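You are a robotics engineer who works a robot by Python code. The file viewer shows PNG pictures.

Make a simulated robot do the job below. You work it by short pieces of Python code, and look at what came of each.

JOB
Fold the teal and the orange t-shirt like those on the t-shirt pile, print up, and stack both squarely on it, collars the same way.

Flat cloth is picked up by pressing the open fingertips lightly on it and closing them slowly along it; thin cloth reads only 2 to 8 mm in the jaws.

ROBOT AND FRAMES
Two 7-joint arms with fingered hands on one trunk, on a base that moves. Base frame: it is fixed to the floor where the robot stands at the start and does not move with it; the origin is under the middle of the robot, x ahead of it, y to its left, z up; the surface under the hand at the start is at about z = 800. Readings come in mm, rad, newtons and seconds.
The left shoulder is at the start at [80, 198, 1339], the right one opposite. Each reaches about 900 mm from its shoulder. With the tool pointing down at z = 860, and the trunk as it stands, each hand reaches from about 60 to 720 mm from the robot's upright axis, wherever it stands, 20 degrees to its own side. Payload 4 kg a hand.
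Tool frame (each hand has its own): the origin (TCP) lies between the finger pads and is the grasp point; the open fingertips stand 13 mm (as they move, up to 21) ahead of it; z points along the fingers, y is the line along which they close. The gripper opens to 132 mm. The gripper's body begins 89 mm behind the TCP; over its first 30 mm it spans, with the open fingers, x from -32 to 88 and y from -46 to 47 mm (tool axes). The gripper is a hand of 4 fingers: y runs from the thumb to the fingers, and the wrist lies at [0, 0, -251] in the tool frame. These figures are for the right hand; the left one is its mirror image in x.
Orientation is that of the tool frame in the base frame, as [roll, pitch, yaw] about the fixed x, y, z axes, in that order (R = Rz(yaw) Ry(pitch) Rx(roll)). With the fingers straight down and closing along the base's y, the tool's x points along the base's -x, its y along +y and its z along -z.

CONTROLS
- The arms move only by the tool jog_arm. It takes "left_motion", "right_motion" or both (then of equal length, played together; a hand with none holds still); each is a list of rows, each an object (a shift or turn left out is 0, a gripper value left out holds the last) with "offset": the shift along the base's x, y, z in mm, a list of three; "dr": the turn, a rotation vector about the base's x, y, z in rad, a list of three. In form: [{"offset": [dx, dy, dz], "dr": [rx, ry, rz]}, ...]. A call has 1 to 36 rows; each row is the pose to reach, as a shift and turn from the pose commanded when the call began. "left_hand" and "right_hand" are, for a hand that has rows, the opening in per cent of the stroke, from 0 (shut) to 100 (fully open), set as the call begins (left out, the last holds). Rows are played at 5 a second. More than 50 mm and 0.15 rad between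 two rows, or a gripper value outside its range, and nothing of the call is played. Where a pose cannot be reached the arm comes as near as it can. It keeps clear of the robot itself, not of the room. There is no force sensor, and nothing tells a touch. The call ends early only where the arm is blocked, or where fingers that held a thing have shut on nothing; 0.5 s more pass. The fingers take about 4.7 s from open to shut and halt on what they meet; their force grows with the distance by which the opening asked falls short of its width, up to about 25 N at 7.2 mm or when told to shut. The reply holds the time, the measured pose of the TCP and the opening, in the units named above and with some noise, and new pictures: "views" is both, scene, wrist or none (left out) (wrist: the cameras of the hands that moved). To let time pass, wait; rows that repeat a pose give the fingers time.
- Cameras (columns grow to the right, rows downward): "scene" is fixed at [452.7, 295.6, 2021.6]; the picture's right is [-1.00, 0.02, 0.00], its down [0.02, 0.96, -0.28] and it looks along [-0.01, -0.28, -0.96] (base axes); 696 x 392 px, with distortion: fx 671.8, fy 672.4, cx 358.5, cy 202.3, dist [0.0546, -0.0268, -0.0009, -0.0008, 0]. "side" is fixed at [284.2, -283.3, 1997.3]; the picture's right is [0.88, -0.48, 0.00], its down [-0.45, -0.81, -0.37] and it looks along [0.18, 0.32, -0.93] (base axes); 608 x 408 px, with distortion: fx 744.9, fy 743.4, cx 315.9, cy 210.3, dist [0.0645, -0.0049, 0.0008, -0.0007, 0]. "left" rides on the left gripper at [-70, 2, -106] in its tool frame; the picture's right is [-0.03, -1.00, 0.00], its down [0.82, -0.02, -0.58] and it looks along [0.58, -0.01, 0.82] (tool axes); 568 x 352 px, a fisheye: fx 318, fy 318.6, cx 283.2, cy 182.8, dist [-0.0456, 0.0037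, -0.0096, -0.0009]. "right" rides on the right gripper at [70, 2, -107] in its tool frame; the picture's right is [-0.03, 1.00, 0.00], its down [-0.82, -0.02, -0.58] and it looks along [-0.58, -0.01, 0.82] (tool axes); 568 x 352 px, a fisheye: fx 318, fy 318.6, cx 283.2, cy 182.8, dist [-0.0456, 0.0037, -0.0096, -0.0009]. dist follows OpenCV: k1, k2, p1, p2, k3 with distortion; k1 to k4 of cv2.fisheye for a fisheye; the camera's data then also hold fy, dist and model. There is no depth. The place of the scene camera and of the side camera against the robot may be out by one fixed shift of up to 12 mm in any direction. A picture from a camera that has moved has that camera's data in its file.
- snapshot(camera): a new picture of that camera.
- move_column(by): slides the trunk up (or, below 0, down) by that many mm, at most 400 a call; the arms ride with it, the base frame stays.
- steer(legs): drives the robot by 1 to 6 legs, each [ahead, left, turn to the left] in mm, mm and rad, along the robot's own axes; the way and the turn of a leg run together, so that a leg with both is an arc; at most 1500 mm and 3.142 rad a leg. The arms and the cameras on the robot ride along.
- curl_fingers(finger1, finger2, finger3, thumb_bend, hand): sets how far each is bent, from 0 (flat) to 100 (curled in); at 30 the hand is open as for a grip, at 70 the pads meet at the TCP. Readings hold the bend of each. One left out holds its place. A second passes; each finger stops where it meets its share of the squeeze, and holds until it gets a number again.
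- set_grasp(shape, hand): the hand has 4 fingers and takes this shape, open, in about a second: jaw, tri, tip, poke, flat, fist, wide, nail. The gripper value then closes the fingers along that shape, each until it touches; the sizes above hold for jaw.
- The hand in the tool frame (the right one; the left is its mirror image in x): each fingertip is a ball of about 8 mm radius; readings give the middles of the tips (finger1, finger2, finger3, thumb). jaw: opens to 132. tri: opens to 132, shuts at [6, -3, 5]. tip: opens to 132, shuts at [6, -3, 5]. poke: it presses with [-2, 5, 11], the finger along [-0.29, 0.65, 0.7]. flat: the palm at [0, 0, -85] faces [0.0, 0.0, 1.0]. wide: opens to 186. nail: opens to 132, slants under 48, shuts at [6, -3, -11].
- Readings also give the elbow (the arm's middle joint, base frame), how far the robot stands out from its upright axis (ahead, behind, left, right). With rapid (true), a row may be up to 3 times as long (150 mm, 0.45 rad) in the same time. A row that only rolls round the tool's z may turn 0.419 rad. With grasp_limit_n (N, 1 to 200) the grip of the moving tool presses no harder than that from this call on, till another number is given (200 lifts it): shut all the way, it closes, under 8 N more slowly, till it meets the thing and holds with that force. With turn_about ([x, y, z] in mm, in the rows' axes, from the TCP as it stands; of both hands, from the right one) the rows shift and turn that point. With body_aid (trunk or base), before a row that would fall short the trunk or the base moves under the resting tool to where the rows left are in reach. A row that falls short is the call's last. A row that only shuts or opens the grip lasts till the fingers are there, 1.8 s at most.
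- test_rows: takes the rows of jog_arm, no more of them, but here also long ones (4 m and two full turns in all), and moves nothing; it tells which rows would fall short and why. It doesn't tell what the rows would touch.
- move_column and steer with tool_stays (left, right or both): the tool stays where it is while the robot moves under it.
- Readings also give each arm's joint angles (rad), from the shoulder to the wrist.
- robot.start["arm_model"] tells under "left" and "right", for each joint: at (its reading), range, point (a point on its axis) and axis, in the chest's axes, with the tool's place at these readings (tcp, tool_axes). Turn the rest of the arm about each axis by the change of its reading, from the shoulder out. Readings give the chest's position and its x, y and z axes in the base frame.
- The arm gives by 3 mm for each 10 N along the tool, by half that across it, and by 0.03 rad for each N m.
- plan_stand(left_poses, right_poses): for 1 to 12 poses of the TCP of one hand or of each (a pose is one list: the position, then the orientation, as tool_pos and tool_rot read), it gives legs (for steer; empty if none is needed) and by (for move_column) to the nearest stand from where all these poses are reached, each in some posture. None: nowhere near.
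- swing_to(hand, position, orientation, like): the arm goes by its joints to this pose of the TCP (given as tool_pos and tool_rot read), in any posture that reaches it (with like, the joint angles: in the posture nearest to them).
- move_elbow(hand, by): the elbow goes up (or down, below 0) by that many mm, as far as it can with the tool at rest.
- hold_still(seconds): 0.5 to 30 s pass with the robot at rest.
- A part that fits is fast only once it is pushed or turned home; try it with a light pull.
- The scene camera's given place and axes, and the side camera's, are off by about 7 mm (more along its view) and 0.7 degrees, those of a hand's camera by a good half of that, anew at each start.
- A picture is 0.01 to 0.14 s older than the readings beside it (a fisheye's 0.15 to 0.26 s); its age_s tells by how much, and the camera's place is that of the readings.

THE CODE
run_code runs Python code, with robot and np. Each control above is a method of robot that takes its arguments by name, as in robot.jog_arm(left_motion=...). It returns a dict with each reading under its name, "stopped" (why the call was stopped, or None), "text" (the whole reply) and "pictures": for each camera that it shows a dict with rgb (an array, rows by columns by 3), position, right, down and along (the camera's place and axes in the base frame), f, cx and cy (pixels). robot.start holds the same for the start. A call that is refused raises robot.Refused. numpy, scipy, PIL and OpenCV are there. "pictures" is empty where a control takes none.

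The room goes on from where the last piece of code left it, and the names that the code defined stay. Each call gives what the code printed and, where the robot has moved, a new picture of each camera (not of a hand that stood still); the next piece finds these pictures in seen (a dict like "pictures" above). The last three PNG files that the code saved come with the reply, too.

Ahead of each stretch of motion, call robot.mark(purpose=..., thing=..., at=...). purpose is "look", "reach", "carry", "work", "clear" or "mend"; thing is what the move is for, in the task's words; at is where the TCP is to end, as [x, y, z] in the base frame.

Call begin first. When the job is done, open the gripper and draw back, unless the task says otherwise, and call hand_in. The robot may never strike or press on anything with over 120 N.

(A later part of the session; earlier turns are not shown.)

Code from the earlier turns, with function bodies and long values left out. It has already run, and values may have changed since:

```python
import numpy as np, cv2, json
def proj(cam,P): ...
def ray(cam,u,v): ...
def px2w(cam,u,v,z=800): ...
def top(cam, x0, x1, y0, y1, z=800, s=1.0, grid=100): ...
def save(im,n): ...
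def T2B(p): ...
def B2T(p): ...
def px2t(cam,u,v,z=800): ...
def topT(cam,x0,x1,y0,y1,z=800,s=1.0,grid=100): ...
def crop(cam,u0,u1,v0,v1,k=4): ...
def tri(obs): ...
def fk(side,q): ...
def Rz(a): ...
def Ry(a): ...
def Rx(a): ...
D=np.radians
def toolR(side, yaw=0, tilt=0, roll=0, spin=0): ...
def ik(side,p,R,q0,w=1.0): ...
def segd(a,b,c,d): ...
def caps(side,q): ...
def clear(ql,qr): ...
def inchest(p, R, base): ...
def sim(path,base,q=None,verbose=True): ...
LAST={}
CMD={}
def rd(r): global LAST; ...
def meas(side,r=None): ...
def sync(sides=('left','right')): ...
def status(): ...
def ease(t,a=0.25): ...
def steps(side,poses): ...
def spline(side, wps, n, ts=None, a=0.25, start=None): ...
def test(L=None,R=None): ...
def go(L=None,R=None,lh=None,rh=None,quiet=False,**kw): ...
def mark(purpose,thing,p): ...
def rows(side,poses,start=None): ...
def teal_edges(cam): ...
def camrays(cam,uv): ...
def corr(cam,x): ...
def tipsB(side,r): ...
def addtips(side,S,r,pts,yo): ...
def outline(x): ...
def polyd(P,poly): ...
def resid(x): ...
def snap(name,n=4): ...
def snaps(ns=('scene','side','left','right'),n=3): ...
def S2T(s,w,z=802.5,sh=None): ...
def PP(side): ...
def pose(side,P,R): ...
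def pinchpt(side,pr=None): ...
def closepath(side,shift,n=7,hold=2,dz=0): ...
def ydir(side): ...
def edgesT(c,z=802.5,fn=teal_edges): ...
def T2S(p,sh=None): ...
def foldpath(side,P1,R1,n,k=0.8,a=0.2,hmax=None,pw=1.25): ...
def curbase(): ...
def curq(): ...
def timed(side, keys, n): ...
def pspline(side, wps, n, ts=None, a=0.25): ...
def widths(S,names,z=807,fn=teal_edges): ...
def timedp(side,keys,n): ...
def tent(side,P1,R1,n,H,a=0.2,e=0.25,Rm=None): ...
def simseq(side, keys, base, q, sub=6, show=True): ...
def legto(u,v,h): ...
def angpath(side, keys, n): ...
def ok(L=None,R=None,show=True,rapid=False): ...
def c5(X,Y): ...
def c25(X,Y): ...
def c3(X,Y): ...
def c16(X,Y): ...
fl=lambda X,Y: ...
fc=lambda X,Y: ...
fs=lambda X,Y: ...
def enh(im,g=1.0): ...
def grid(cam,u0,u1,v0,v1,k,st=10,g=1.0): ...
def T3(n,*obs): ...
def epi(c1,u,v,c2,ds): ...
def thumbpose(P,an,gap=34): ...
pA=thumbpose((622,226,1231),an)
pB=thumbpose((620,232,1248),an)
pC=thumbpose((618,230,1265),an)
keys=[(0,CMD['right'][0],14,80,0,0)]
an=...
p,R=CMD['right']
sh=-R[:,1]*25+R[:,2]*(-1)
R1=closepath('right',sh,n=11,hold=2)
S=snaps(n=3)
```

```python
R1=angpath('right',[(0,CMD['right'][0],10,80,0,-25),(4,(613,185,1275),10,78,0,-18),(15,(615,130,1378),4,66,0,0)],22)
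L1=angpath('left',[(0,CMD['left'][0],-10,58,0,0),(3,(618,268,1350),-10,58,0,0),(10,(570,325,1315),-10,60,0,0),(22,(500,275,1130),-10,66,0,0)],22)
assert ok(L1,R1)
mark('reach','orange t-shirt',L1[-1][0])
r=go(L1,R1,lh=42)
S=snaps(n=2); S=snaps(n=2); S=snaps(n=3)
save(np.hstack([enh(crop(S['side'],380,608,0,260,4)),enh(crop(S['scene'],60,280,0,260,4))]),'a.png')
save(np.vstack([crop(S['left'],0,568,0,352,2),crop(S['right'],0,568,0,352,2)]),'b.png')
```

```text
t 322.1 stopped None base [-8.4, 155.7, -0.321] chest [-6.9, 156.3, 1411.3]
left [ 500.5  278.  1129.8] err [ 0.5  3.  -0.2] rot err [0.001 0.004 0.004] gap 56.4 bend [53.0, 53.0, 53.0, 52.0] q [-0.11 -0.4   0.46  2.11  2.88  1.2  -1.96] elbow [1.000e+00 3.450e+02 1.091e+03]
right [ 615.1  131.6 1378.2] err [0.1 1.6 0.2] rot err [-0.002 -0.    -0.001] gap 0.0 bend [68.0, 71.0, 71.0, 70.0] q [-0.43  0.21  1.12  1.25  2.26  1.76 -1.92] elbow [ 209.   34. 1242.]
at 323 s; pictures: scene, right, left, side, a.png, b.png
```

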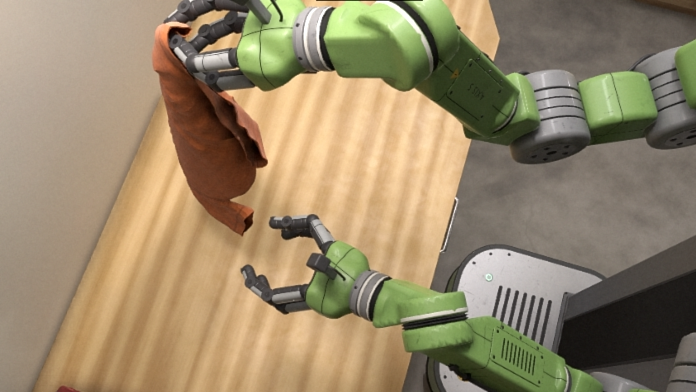

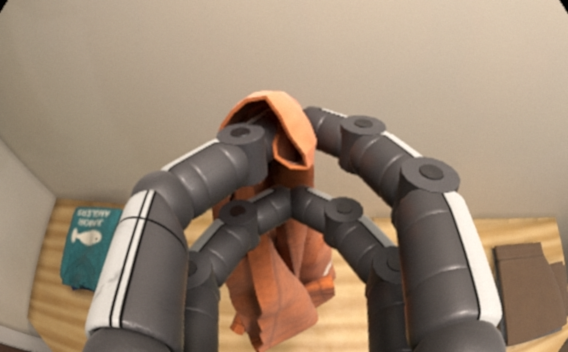

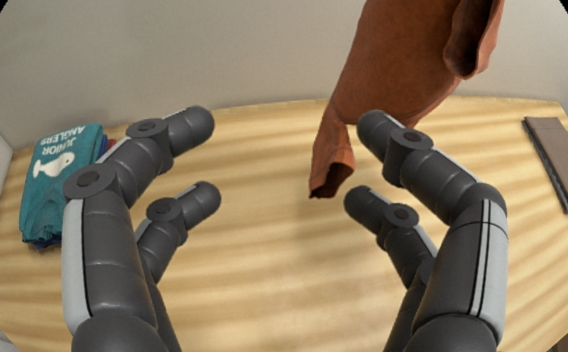

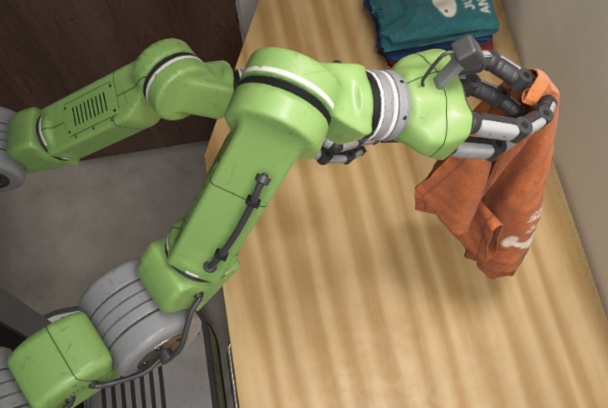

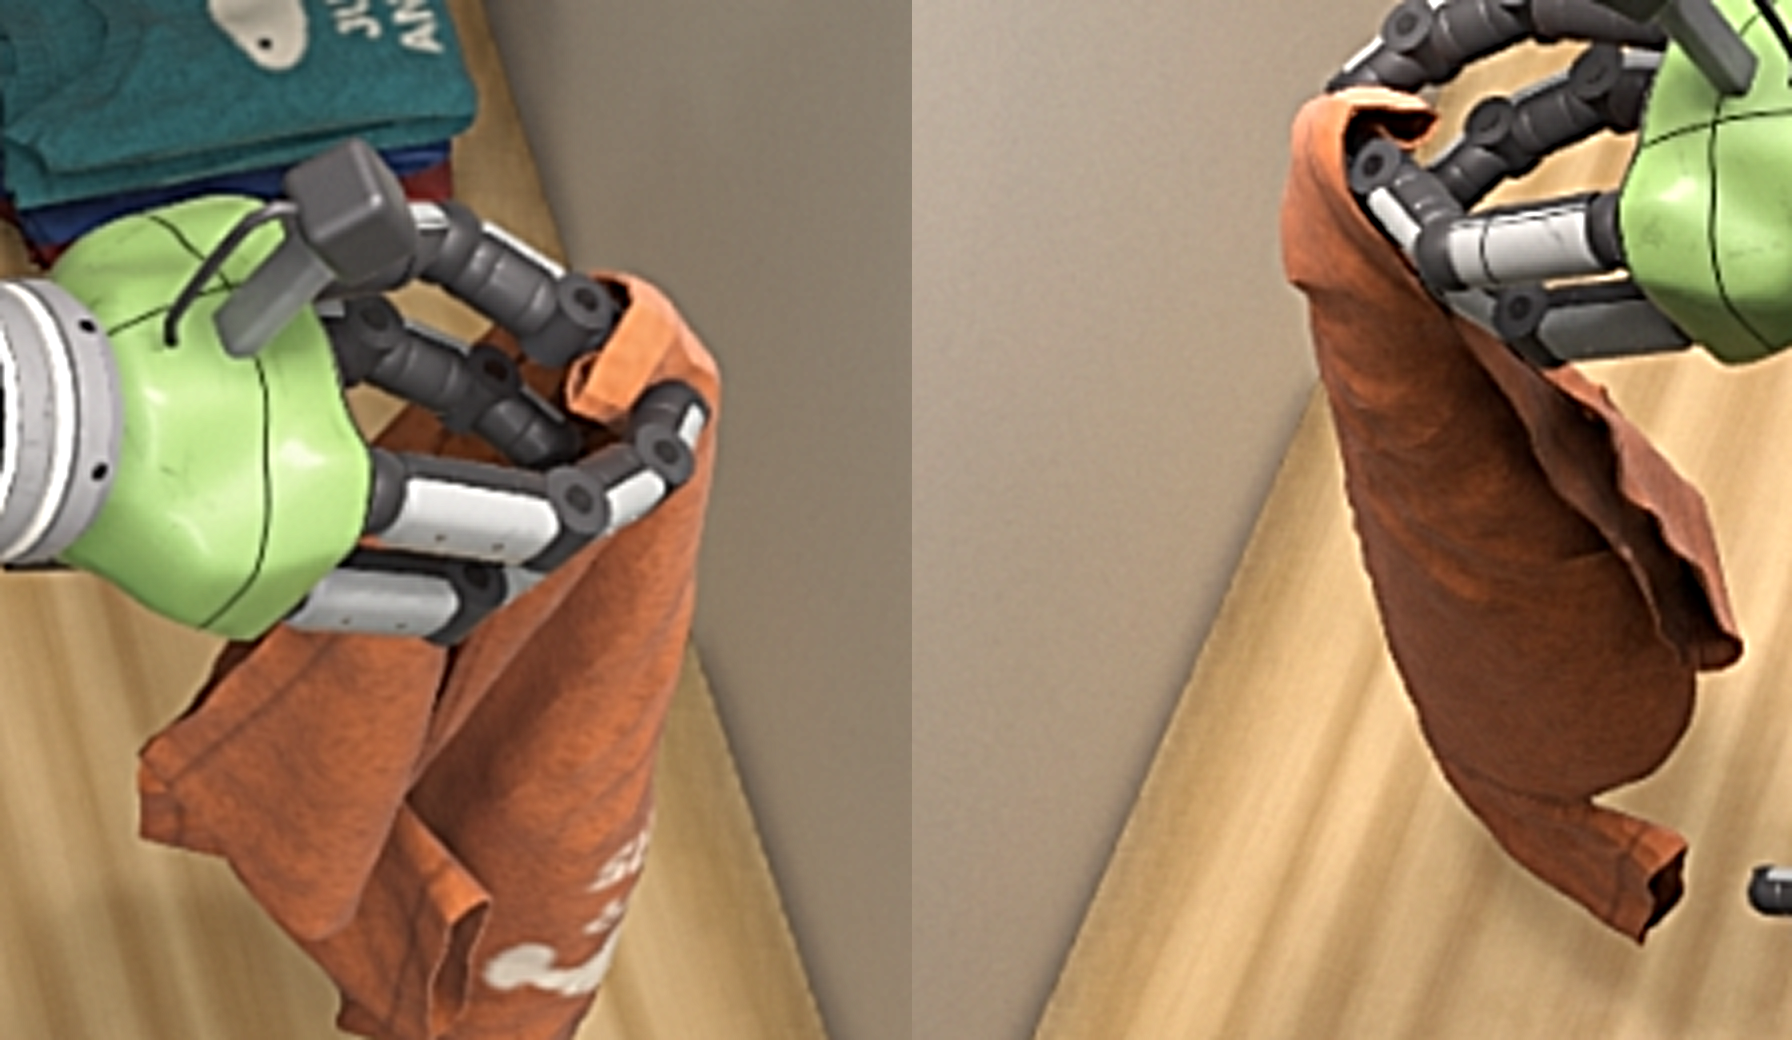

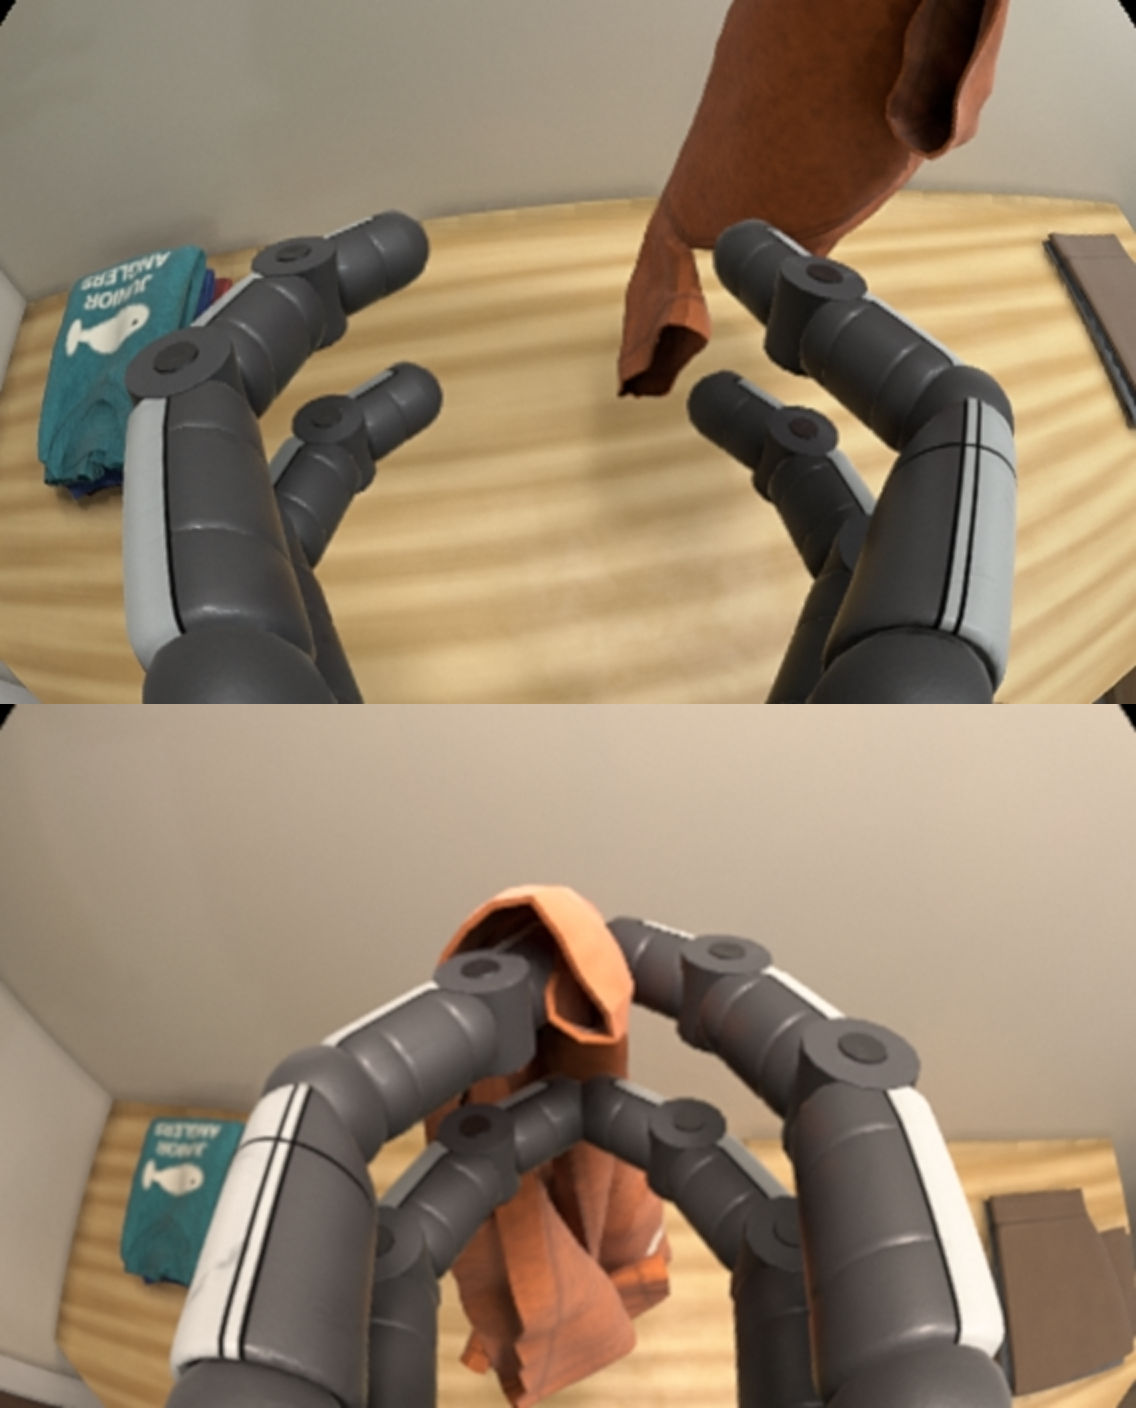

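```python
S=snaps(n=5)
save(np.hstack([grid(S['side'],400,520,140,290,6),grid(S['scene'],190,300,70,220,6)]),'a.png')
save(np.hstack([grid(S['left'],400,530,0,140,6),grid(S['right'],210,340,212,352,6)]),'b.png')
```

```text
at 323 s; pictures: a.png, b.png
```

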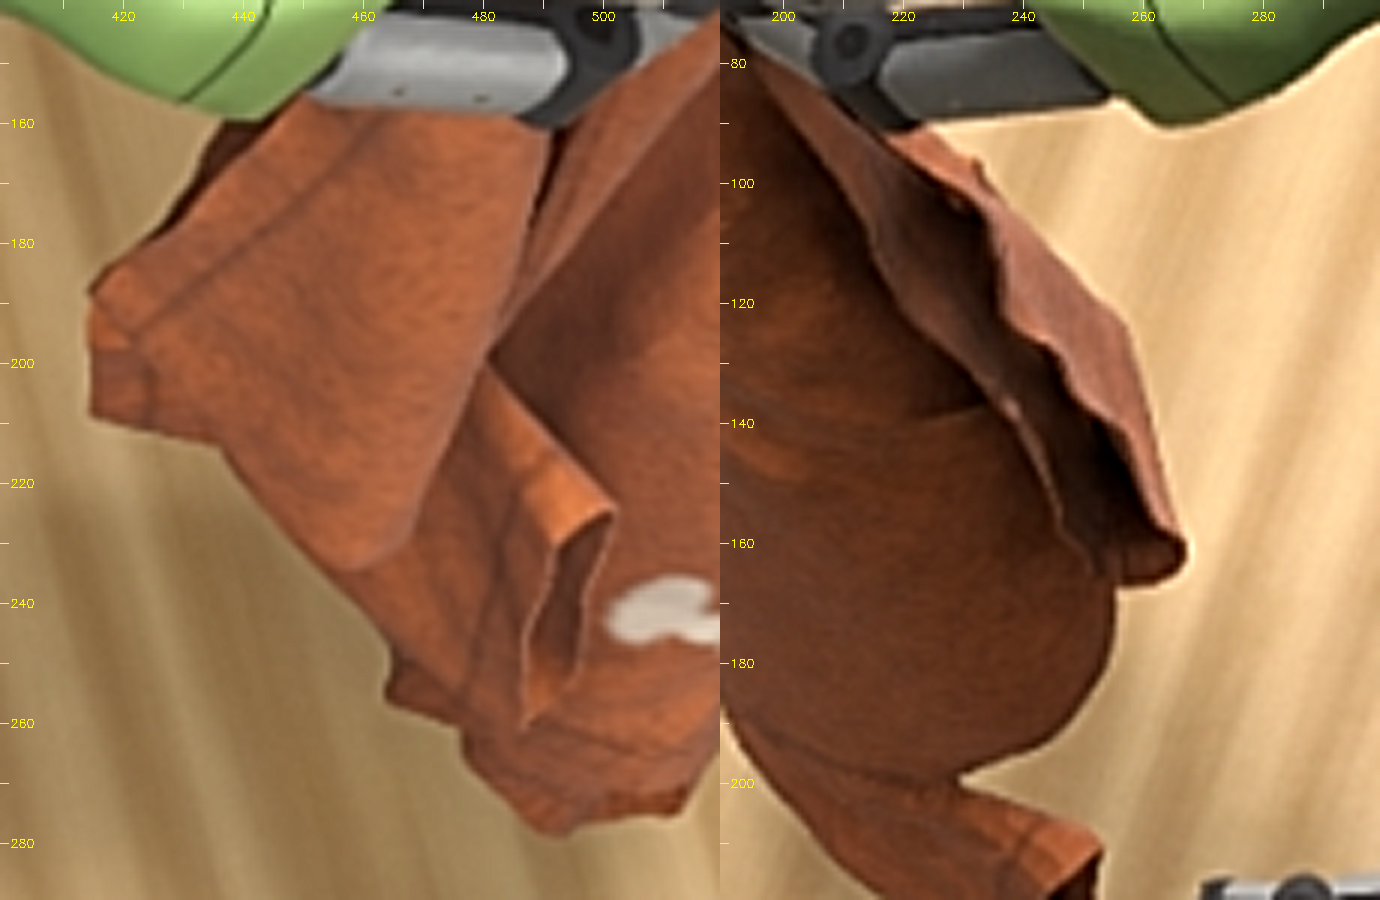

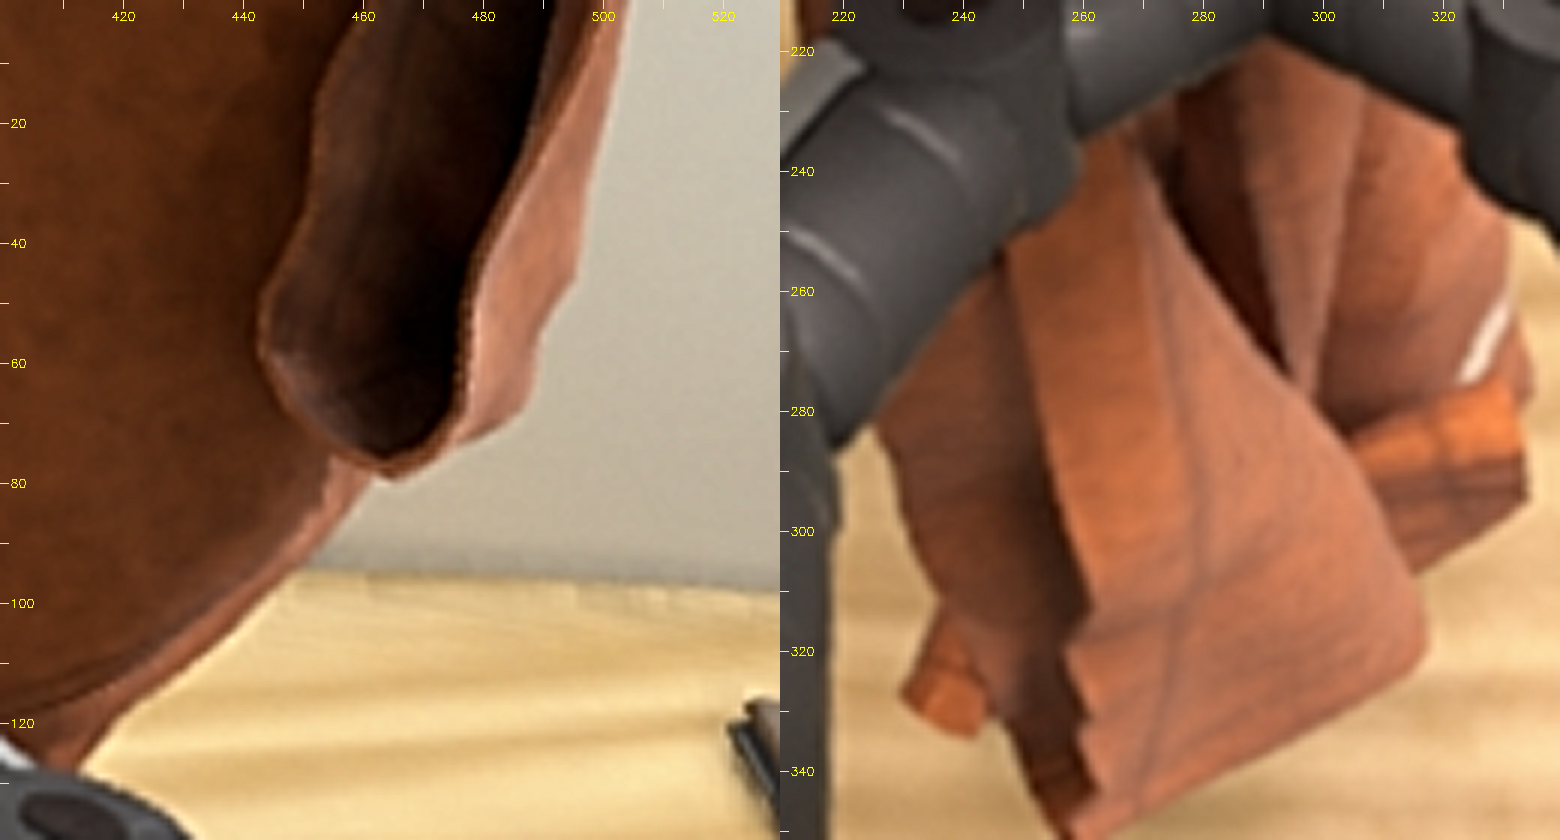

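```python
T3('near layer at bottom',('side',415,209),('scene',267,162),('left',476,68),('right',258,353))
T3('bottom',('scene',259,167),('left',464,79))
T3('far layer',('scene',247,158),('left',443,56))
T3('far layer up',('scene',238,138),('left',452,15))
T3('near layer up',('side',415,188),('right',258,319),('scene',248,134))
T3('seam bend',('side',461,234),('right',317,321),('scene',257,124))
T3('low sleeve',('scene',243,235),('left',310,197))
T3('other sleeve',('side',502,225),('right',331,274))
print('body silhouette'); epi('scene',255,168,'left',np.arange(850,1100,25))
for p in [(500,278,1130)]: pass
k0=((500,275,1130),-10,66,0,0)
for P in [(560,130,1090),(560,230,1090)]:
  for an in [(-10,66,0,0),(-25,66,0,0),(-35,66,0,0),(-25,50,0,0),(-35,50,0,0),(-45,50,0,0)]:
    simseq('left',[k0,(P,)+an],curbase(),curq()['left'])
```

```text
near layer at bottom [ 544.  151. 1137.] [array([  2.2, -11.8]), array([-0.4, -2.2]), array([ 2.3, 13.7]), array([8.9, 1.1])]
bottom [ 549.  162. 1136.] [array([ 1.6, -0.7]), array([-3.2, -2.1])]
far layer [ 574.  157. 1131.] [array([-1.5,  0.9]), array([3.2, 1.5])]
far layer up [ 591.  143. 1155.] [array([-3.7,  2.3]), array([7.7, 3.4])]
near layer up [ 558.  148. 1192.] [array([20.4, -8.4]), array([ 9.1, 20.4]), array([3.5, 6.4])]
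seam bend [ 585.   99. 1120.] [array([-3.6,  1.1]), array([0.2, 0.9]), array([-3.9, -1.1])]
low sleeve [588. 228. 931.] [array([-0.5,  1.3]), array([ 2.1, -0.3])]
other sleeve [ 631.   89. 1159.] [array([ 1.1, -0.1]), array([-0.2,  1.1])]
body silhouette
   [ 533.  192. 1224.] [490.8 -48.2]
   [ 539.  185. 1200.] [480.   -9.8]
   [ 545.  179. 1177.] [468.5  23.5]
   [ 551.  172. 1153.] [457.7  51.4]
   [ 557.  165. 1130.] [448.   74.5]
   [ 563.  159. 1107.] [439.5  93.7]
   [ 569.  152. 1083.] [432.1 109.7]
   [ 575.  145. 1060.] [425.7 123.1]
   [ 581.  139. 1037.] [420.1 134.5]
   [ 586.  132. 1013.] [415.2 144.3]
l ((560, 130, 1090), -10, 66, 0, 0) worst 0 [-0.51 -0.08  0.36  1.74  2.47  1.08 -1.49] el [  80.  311. 1092.] wr [ 334.  170. 1192.]
l ((560, 130, 1090), -25, 66, 0, 0) worst 11 [-0.38  0.2  -0.21  2.09  2.86  1.11 -1.91] el [  84.  318. 1079.] wr [ 348.  215. 1197.]
l ((560, 130, 1090), -35, 66, 0, 0) worst 46 [-0.37  0.24 -0.21  2.11  2.86  1.25 -2.06] el [  96.  314. 1082.] wr [ 355.  214. 1215.]
l ((560, 130, 1090), -25, 50, 0, 0) worst 0 [-0.35  0.    0.5   1.65  2.77  1.53 -2.1 ] el [ 127.  305. 1114.] wr [ 386.  211. 1252.]
l ((560, 130, 1090), -35, 50, 0, 0) worst 7 [-0.28  0.4  -0.21  2.04  2.86  1.68 -2.34] el [ 148.  306. 1098.] wr [ 401.  233. 1256.]
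l ((560, 130, 1090), -45, 50, 0, 0) worst 29 [-0.26  0.46 -0.21  2.    2.86  1.84 -2.55] el [ 168.  305. 1108.] wr [ 419.  240. 1273.]
l ((560, 230, 1090), -10, 66, 0, 0) worst 0 [-0.23 -0.17  0.32  1.89  2.8   1.04 -1.79] el [  53.  335. 1086.] wr [ 334.  270. 1192.]
l ((560, 230, 1090), -25, 66, 0, 0) worst 45 [-0.2   0.16 -0.21  2.2   2.86  1.27 -2.07] el [  75.  332. 1076.] wr [ 344.  279. 1214.]
l ((560, 230, 1090), -35, 66, 0, 0) worst 76 [-0.17  0.24 -0.21  2.21  2.86  1.51 -2.29] el [ 100.  330. 1081.] wr [ 359.  287. 1241.]
l ((560, 230, 1090), -25, 50, 0, 0) worst 5 [-0.1   0.32 -0.21  2.15  2.86  1.71 -2.35] el [ 128.  332. 1089.] wr [ 386.  307. 1255.]
l ((560, 230, 1090), -35, 50, 0, 0) worst 26 [-0.07  0.39 -0.21  2.11  2.86  1.88 -2.57] el [ 150.  334. 1097.] wr [ 403.  317. 1271.]
l ((560, 230, 1090), -45, 50, 0, 0) worst 42 [-0.03  0.47 -0.21  2.04  2.86  2.07 -2.82] el [ 175.  339. 1109.] wr [ 426.  332. 1286.]
at 323 s; pictures: none, as the robot has not moved
```

```python
def T4(n,*obs):
    p=T3(n,*obs); print('     ->',{c:proj(S[c],T2B(p)).round().tolist() for c in S}); return p
T4('a',('side',415,209),('right',258,353))
T4('a2',('side',415,209),('scene',267,162))
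T4('a3',('side',415,188),('scene',267,160))
T4('b',('scene',267,162),('left',476,68))
T4('c',('side',415,188),('right',258,319))
T4('d',('side',415,188),('scene',248,134))
T4('e',('side',423,197),('right',276,318))
T4('f',('side',424,210),('right',269,346))
T4('g',('scene',257,124),('side',461,234))
T4('h',('scene',257,124),('left',495,45))
```

```text
a [ 548.  164. 1069.] [array([-3.3, -1.7]), array([ 2.7, -2.6])]
     -> {'scene': [267.0, 183.0], 'side': [412.0, 207.0], 'left': [424.0, 144.0], 'right': [261.0, 350.0]}
a2 [ 546.  146. 1111.] [array([ 2.1, -0.6]), array([1.9, 0.6])]
     -> {'scene': [269.0, 163.0], 'side': [417.0, 208.0], 'left': [466.0, 108.0], 'right': [273.0, 353.0]}
a3 [ 539.  157. 1155.] [array([-0.4,  0.1]), array([-0.4, -0.1])]
     -> {'scene': [267.0, 160.0], 'side': [415.0, 188.0], 'left': [487.0, 64.0], 'right': [260.0, 358.0]}
b [ 541.  159. 1149.] [array([-1.5,  0.6]), array([3.2, 2.1])]
     -> {'scene': [265.0, 163.0], 'side': [415.0, 188.0], 'left': [479.0, 70.0], 'right': [258.0, 356.0]}
c [ 570.  175. 1096.] [array([13.8,  1.9]), array([-6.3, 12.9])]
     -> {'scene': [248.0, 179.0], 'side': [429.0, 190.0], 'left': [412.0, 97.0], 'right': [252.0, 332.0]}
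d [ 547.  143. 1198.] [array([13.1, -4.7]), array([12.2,  3.5])]
     -> {'scene': [260.0, 137.0], 'side': [428.0, 183.0], 'left': [520.0, 4.0], 'right': [272.0, 351.0]}
e [ 570.  151. 1124.] [array([13.6,  1.2]), array([-5.8, 13.6])]
     -> {'scene': [250.0, 157.0], 'side': [437.0, 198.0], 'left': [452.0, 69.0], 'right': [270.0, 332.0]}
f [ 556.  151. 1090.] [array([-1.9, -0.7]), array([ 1.3, -1.6])]
     -> {'scene': [263.0, 168.0], 'side': [422.0, 209.0], 'left': [443.0, 116.0], 'right': [270.0, 344.0]}
g [ 584.   98. 1121.] [array([-3.5, -1.3]), array([-4.1,  1.1])]
     -> {'scene': [254.0, 123.0], 'side': [457.0, 235.0], 'left': [489.0, 65.0], 'right': [317.0, 323.0]}
h [ 574.  110. 1146.] [array([-2.3,  0.9]), array([3.8, 2.6])]
     -> {'scene': [255.0, 125.0], 'side': [450.0, 221.0], 'left': [499.0, 48.0], 'right': [308.0, 329.0]}
at 323 s; pictures: none, as the robot has not moved
```

```python
def UP(side): return np.array([-18. if side=='left' else 18.,0,5])
def upose(side,P,an): return np.array(P,float)-toolR(side,*an)@UP(side)
pr=CMD['right'][0]+CMD['right'][1]@UP('right'); print(pr)
anr=(20,62,0,0); anl=(-24,48,0,0)
R1=angpath('right',[(0,CMD['right'][0],4,66,0,0),(12,upose('right',pr+[10,0,0],anr))+anr],14)
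L1=angpath('left',[(0,CMD['left'][0],-10,66,0,0),(14,upose('left',(510,165,1160),anl))+anl],14)
simseq('left',[((500,275,1130),-10,66,0,0),(L1[-1][0],)+anl],curbase(),curq()['left'])
assert ok(L1,R1)
mark('reach','orange t-shirt',L1[-1][0])
r=go(L1,R1)
S=snaps(n=2); S=snaps(n=2); S=snaps(n=3)
save(np.hstack([grid(S['side'],380,560,120,300,5),grid(S['scene'],160,320,50,230,5)]),'a.png')
save(np.vstack([crop(S['left'],0,568,0,352,2),crop(S['right'],0,568,0,352,2)]),'b.png')
```

```text
[ 626.86002589  130.8293338  1392.41013502]
l (array([ 495.60245503,  171.41020002, 1149.96904617]), -24, 48, 0, 0) worst 0 [-0.31 -0.2   0.73  1.86  2.62  1.89 -2.25] el [ 101.  318. 1120.] wr [ 325.  247. 1318.]
t 326.5 stopped None base [-8.4, 155.7, -0.321] chest [-6.7, 155.7, 1409.9]
left [ 496.2  173.7 1150.7] err [0.6 2.3 0.7] rot err [0.008 0.006 0.008] gap 56.4 bend [53.0, 53.0, 53.0, 52.0] q [-0.31 -0.19  0.73  1.87  2.6   1.92 -2.26] elbow [ 102.  317. 1119.]
right [ 624.4  127.2 1379.2] err [-0.4  0.8  0.3] rot err [ 0.001 -0.002 -0.003] gap 0.0 bend [68.0, 71.0, 71.0, 70.0] q [-0.26  0.27  1.13  1.2   2.64  1.83 -2.19] elbow [ 230.    3. 1255.]
at 327 s; pictures: scene, right, left, side, a.png, b.png
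```

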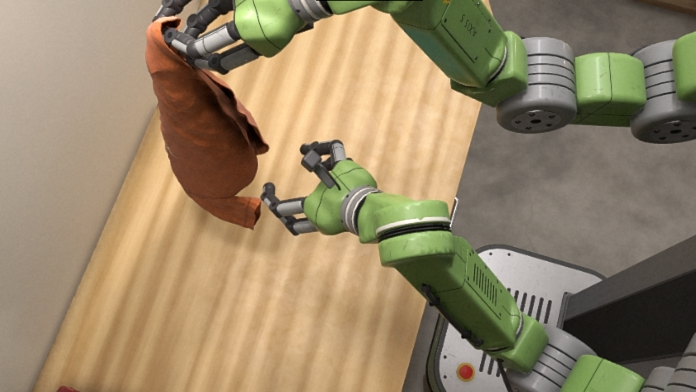

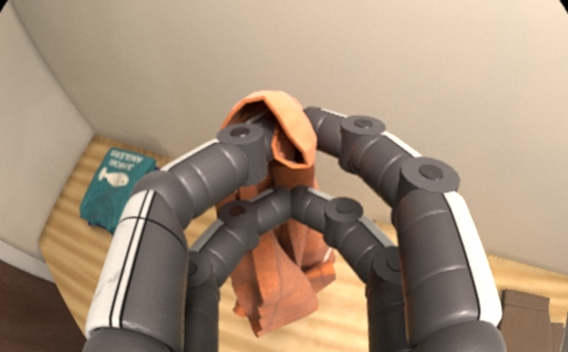

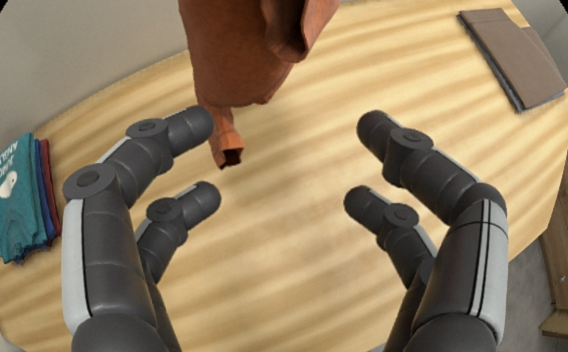

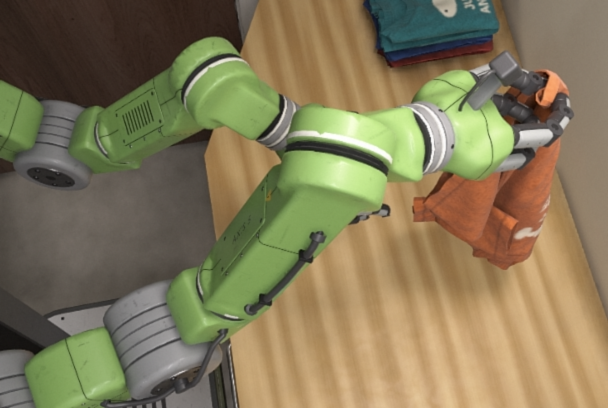

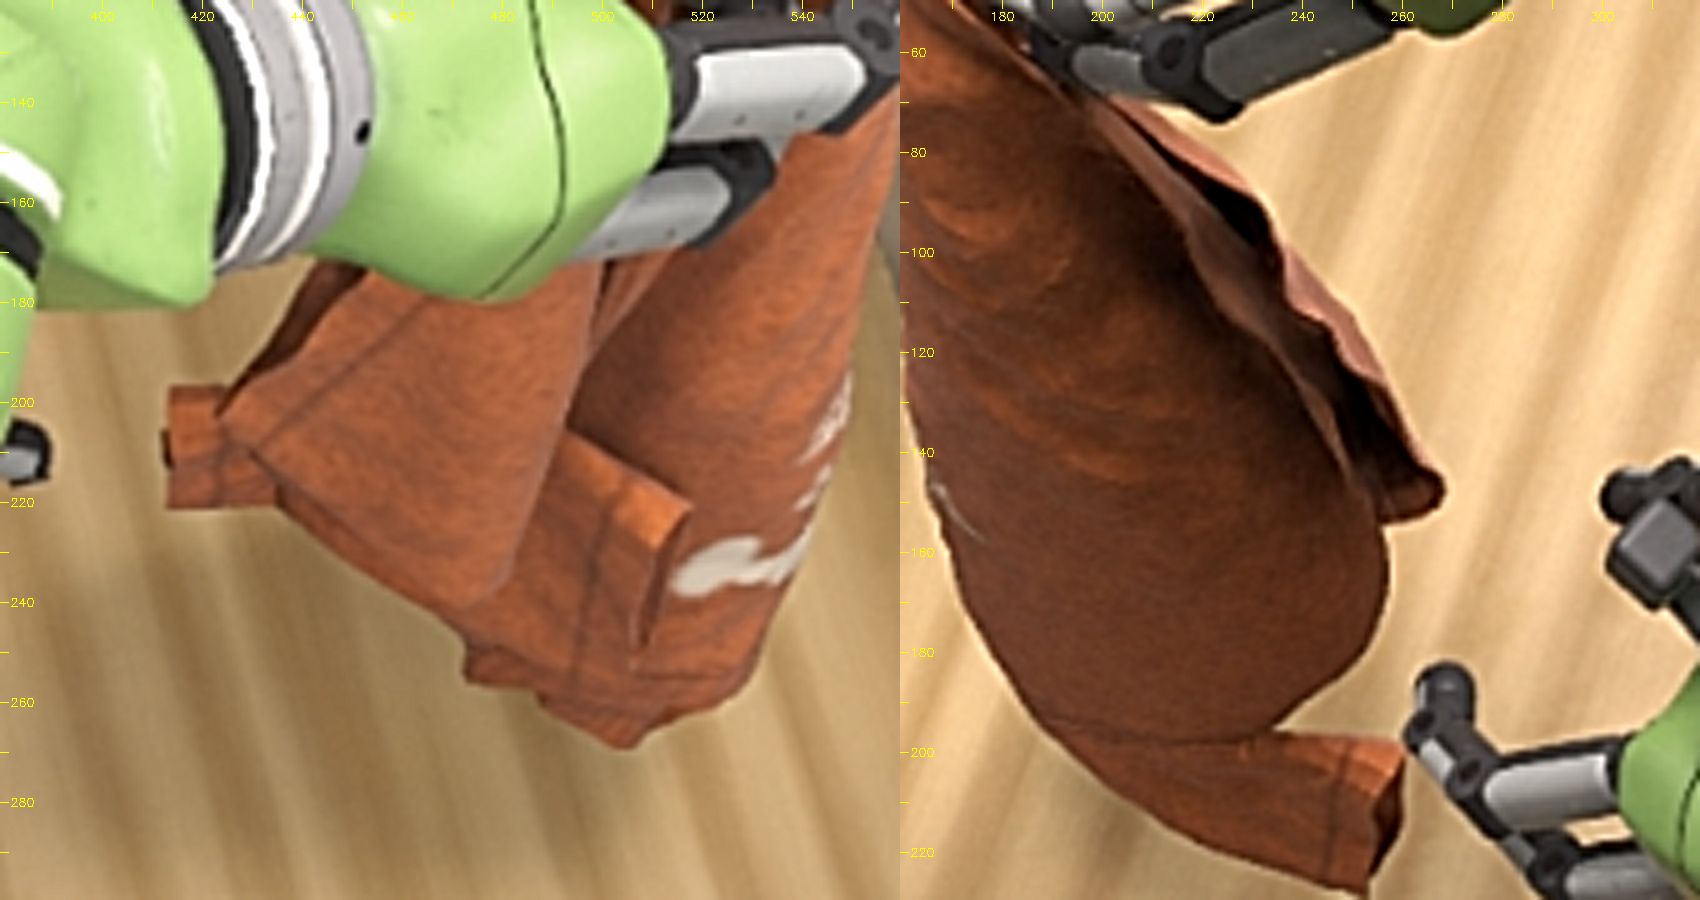

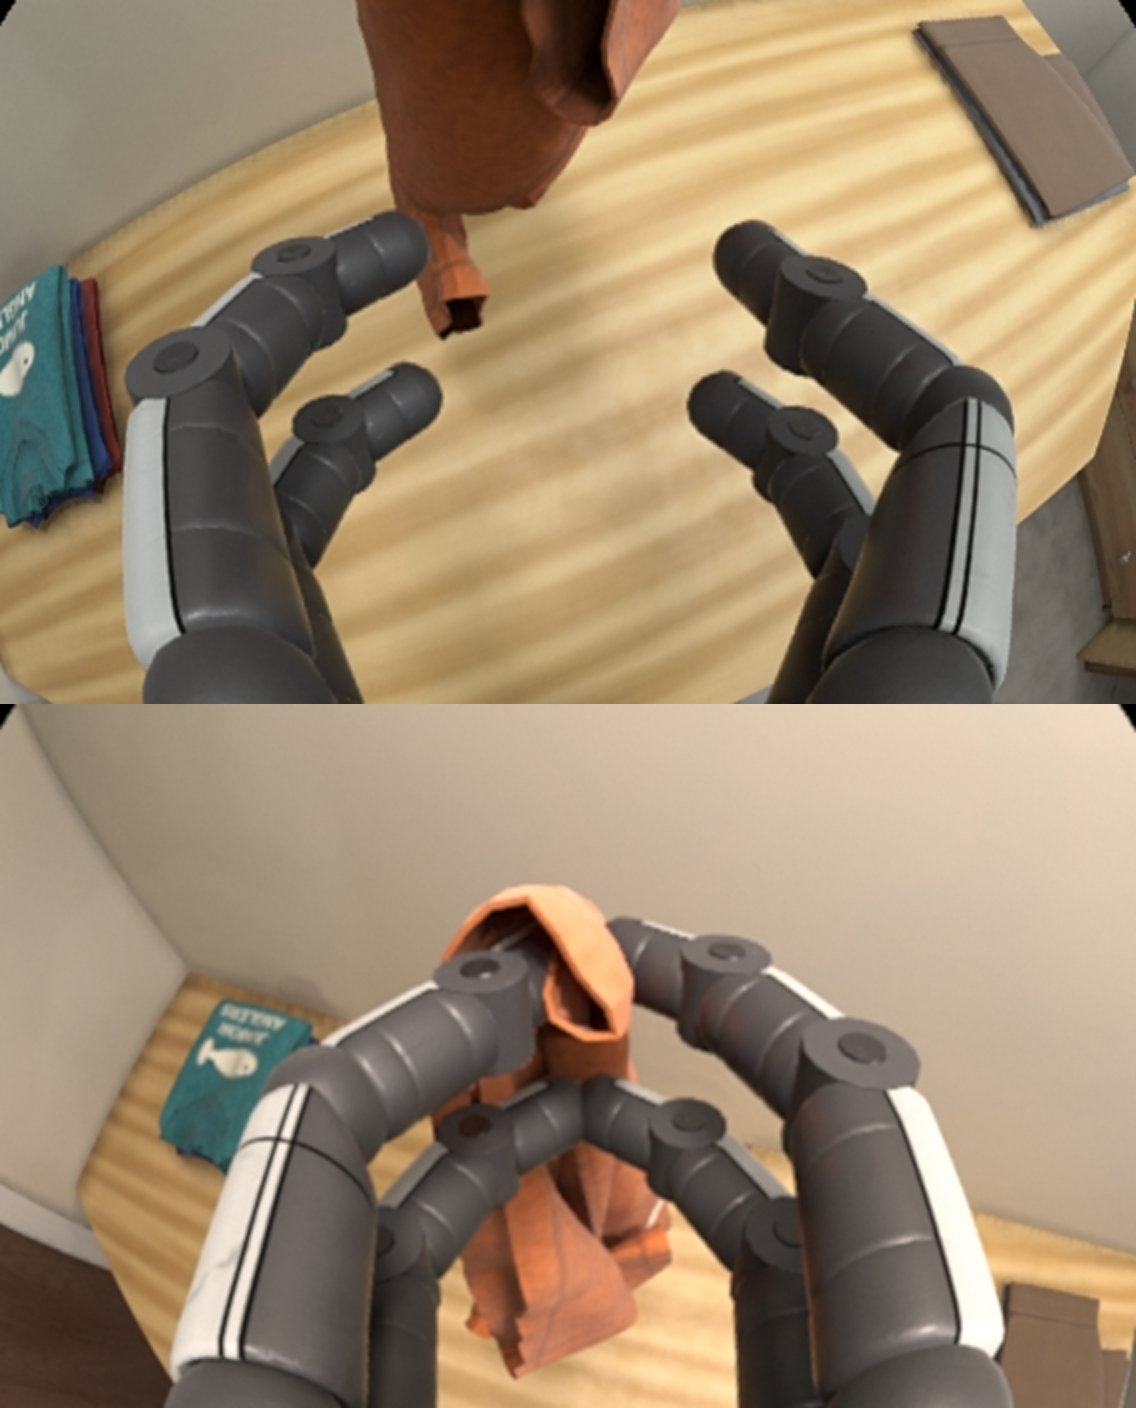

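```python
a=T4('near',('side',423,203),('scene',268,147),('left',305,52),('right',257,336))
b=T4('bottom',('scene',262,153),('left',295,61))
c=T4('far',('scene',253,150),('left',267,42))
d=T4('seam bend',('side',474,242),('right',316,308))
e=T4('stitch',('side',431,210),('right',268,332))
anl=(-28,48,0,0); Rl=toolR('left',*anl)
for n,p in zip('abcde',[a,b,c,d,e]): print(n,((p-np.array([565,128,1158]))@Rl).round())
save(grid(S['left'],230,370,0,110,8),'a.png')
```

```text
near [ 548.  138. 1147.] [array([0.9, 0.2]), array([-2.1,  1.2]), array([4. , 0.1]), array([-0.6,  2.1])]
     -> {'scene': [266.0, 148.0], 'side': [424.0, 203.0], 'left': [309.0, 52.0], 'right': [256.0, 338.0]}
bottom [ 555.  142. 1131.] [array([-0. ,  0.1]), array([ 0.3, -0.1])]
     -> {'scene': [262.0, 153.0], 'side': [427.0, 204.0], 'left': [295.0, 61.0], 'right': [257.0, 331.0]}
far [ 563.  151. 1147.] [array([-0.5,  3.2]), array([ 7.2, -4.8])]
     -> {'scene': [253.0, 153.0], 'side': [434.0, 192.0], 'left': [274.0, 37.0], 'right': [250.0, 322.0]}
seam bend [ 604.   88. 1114.] [array([-0.4, -0.1]), array([ 0.3, -0.3])]
     -> {'scene': [244.0, 114.0], 'side': [474.0, 242.0], 'left': [336.0, 3.0], 'right': [316.0, 308.0]}
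stitch [ 558.  131. 1137.] [array([0.9, 0.5]), array([-1. ,  0.5])]
     -> {'scene': [262.0, 144.0], 'side': [432.0, 210.0], 'left': [313.0, 46.0], 'right': [267.0, 333.0]}
a [22.  1. -7.]
b [30.  8.  6.]
c [17. 19. -1.]
d [ -3. -17.  69.]
e [21. -1.  8.]
at 327 s; pictures: a.png
```

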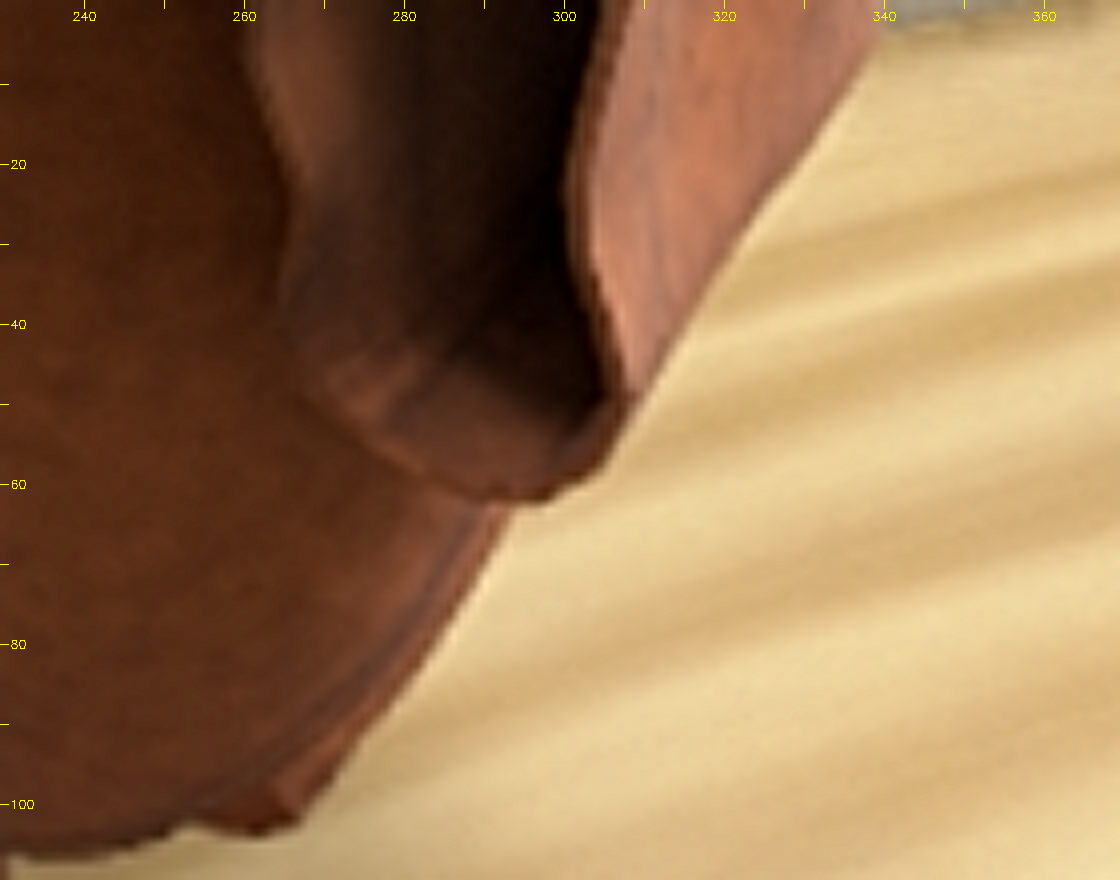

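```python
anl=(-29,48,0,0)
pT=upose('left',(574,129,1150),anl)
L1=angpath('left',[(0,CMD['left'][0],-24,48,0,0),(7,pT)+anl],7)
assert ok(L1,None)
mark('reach','orange t-shirt',pT)
r=go(L1,None,quiet=True)
S=snaps(('left','scene'),n=2)
save(np.hstack([crop(S['left'],120,450,0,300,3),crop(S['scene'],180,380,0,300,3)]),'a.png')
```

```text
at 330 s; pictures: scene, left, side, a.png
```

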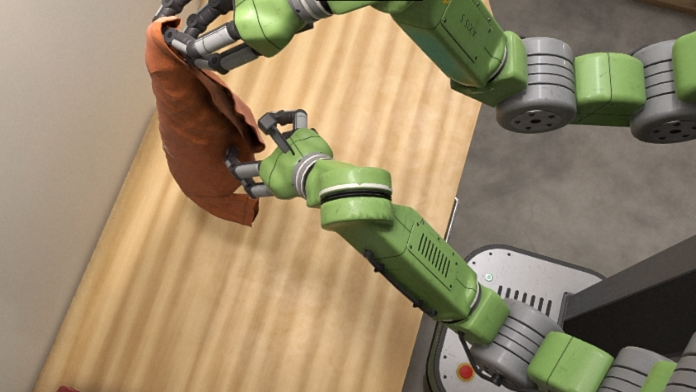

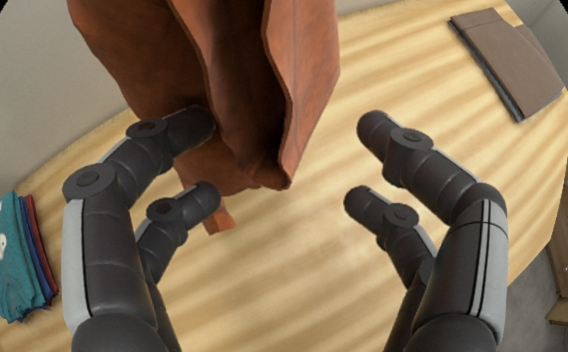

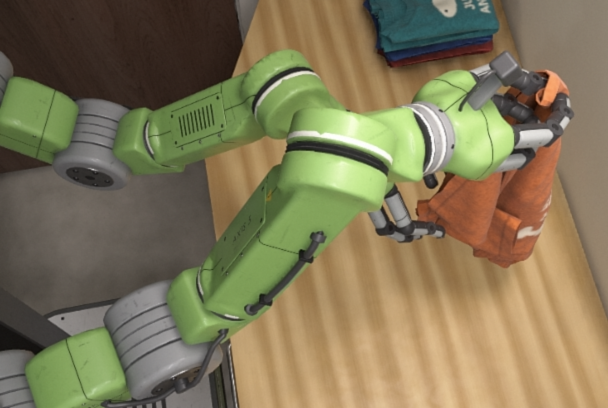

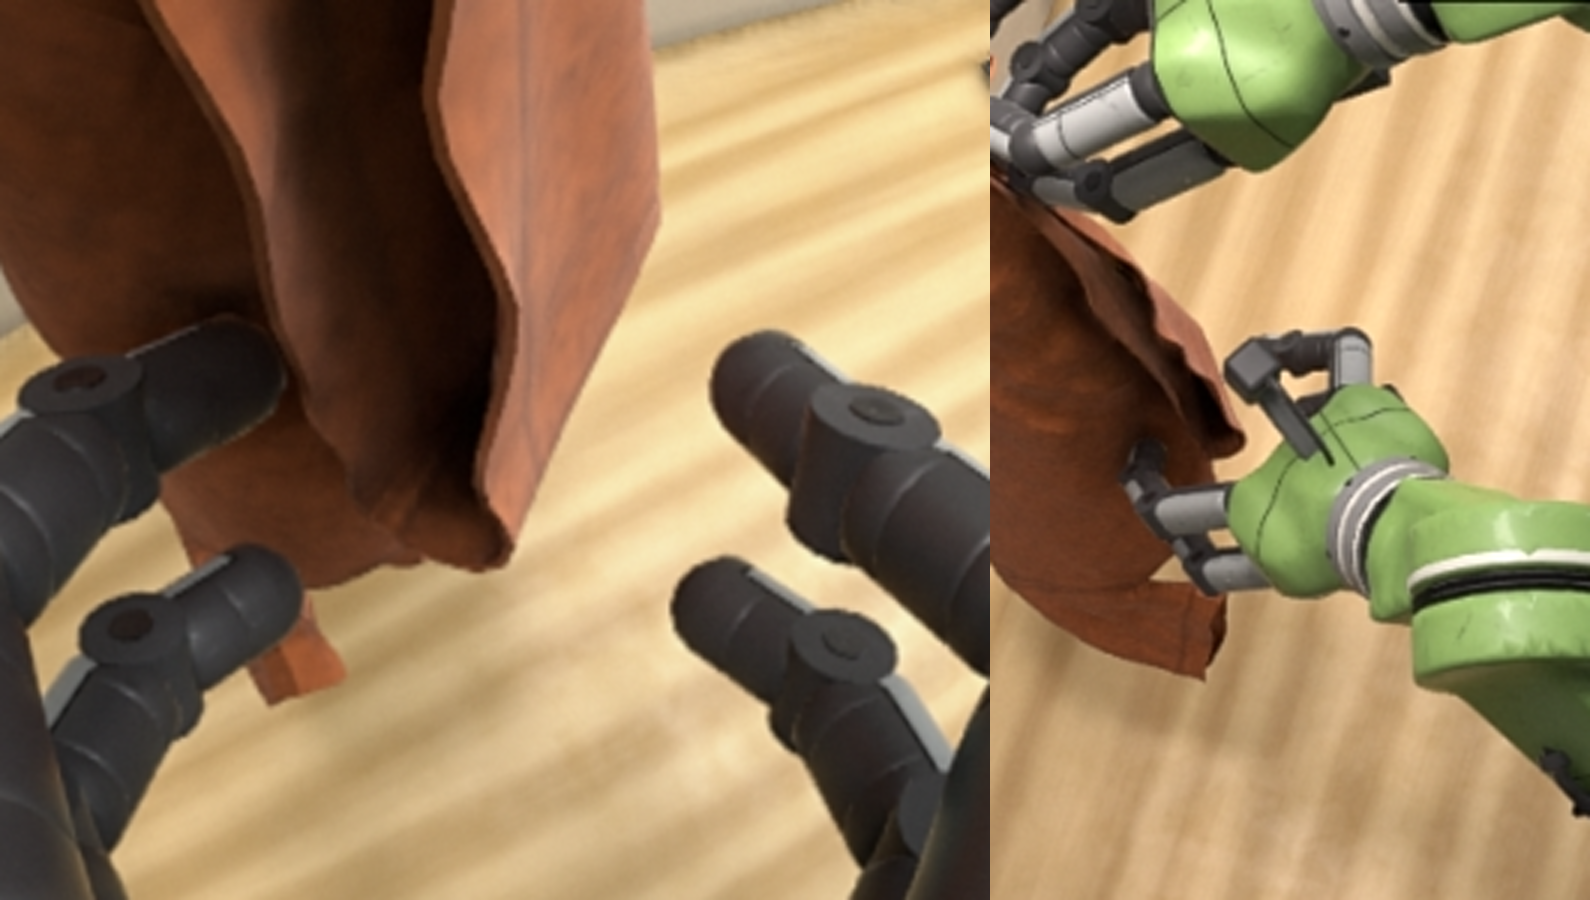

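```python
p,R=CMD['left']; az=np.array([np.cos(D(-29)),np.sin(D(-29)),0])
L1=[(p+R[:,1]*8*min(1,(i+1)/9)-az*5*min(1,(i+1)/3),R) for i in range(12)]
assert ok(L1,None)
r=go(L1,None,lh=0)
S=snaps(('left','scene'),n=2)
save(np.hstack([crop(S['left'],120,450,0,300,3),crop(S['scene'],180,380,0,300,3)]),'a.png')
```

```text
t 332.4 stopped None base [-8.4, 155.7, -0.321] chest [-6.2, 155.4, 1409.8]
left [ 560.2  147.9 1140.2] err [0.4 1.8 0.2] rot err [0.007 0.004 0.007] gap 0.0 bend [68.0, 71.0, 71.0, 70.0] q [-0.28  0.03  0.64  1.64  2.74  1.79 -2.3 ] elbow [ 153.  305. 1133.]
right [ 624.6  127.2 1378.9] err [-0.2  0.8  0. ] rot err [ 0.001 -0.002 -0.003] gap 0.0 bend [68.0, 71.0, 71.0, 70.0] q [-0.26  0.27  1.13  1.2   2.64  1.83 -2.19] elbow [ 230.    3. 1255.]
at 333 s; pictures: scene, left, side, a.png
```

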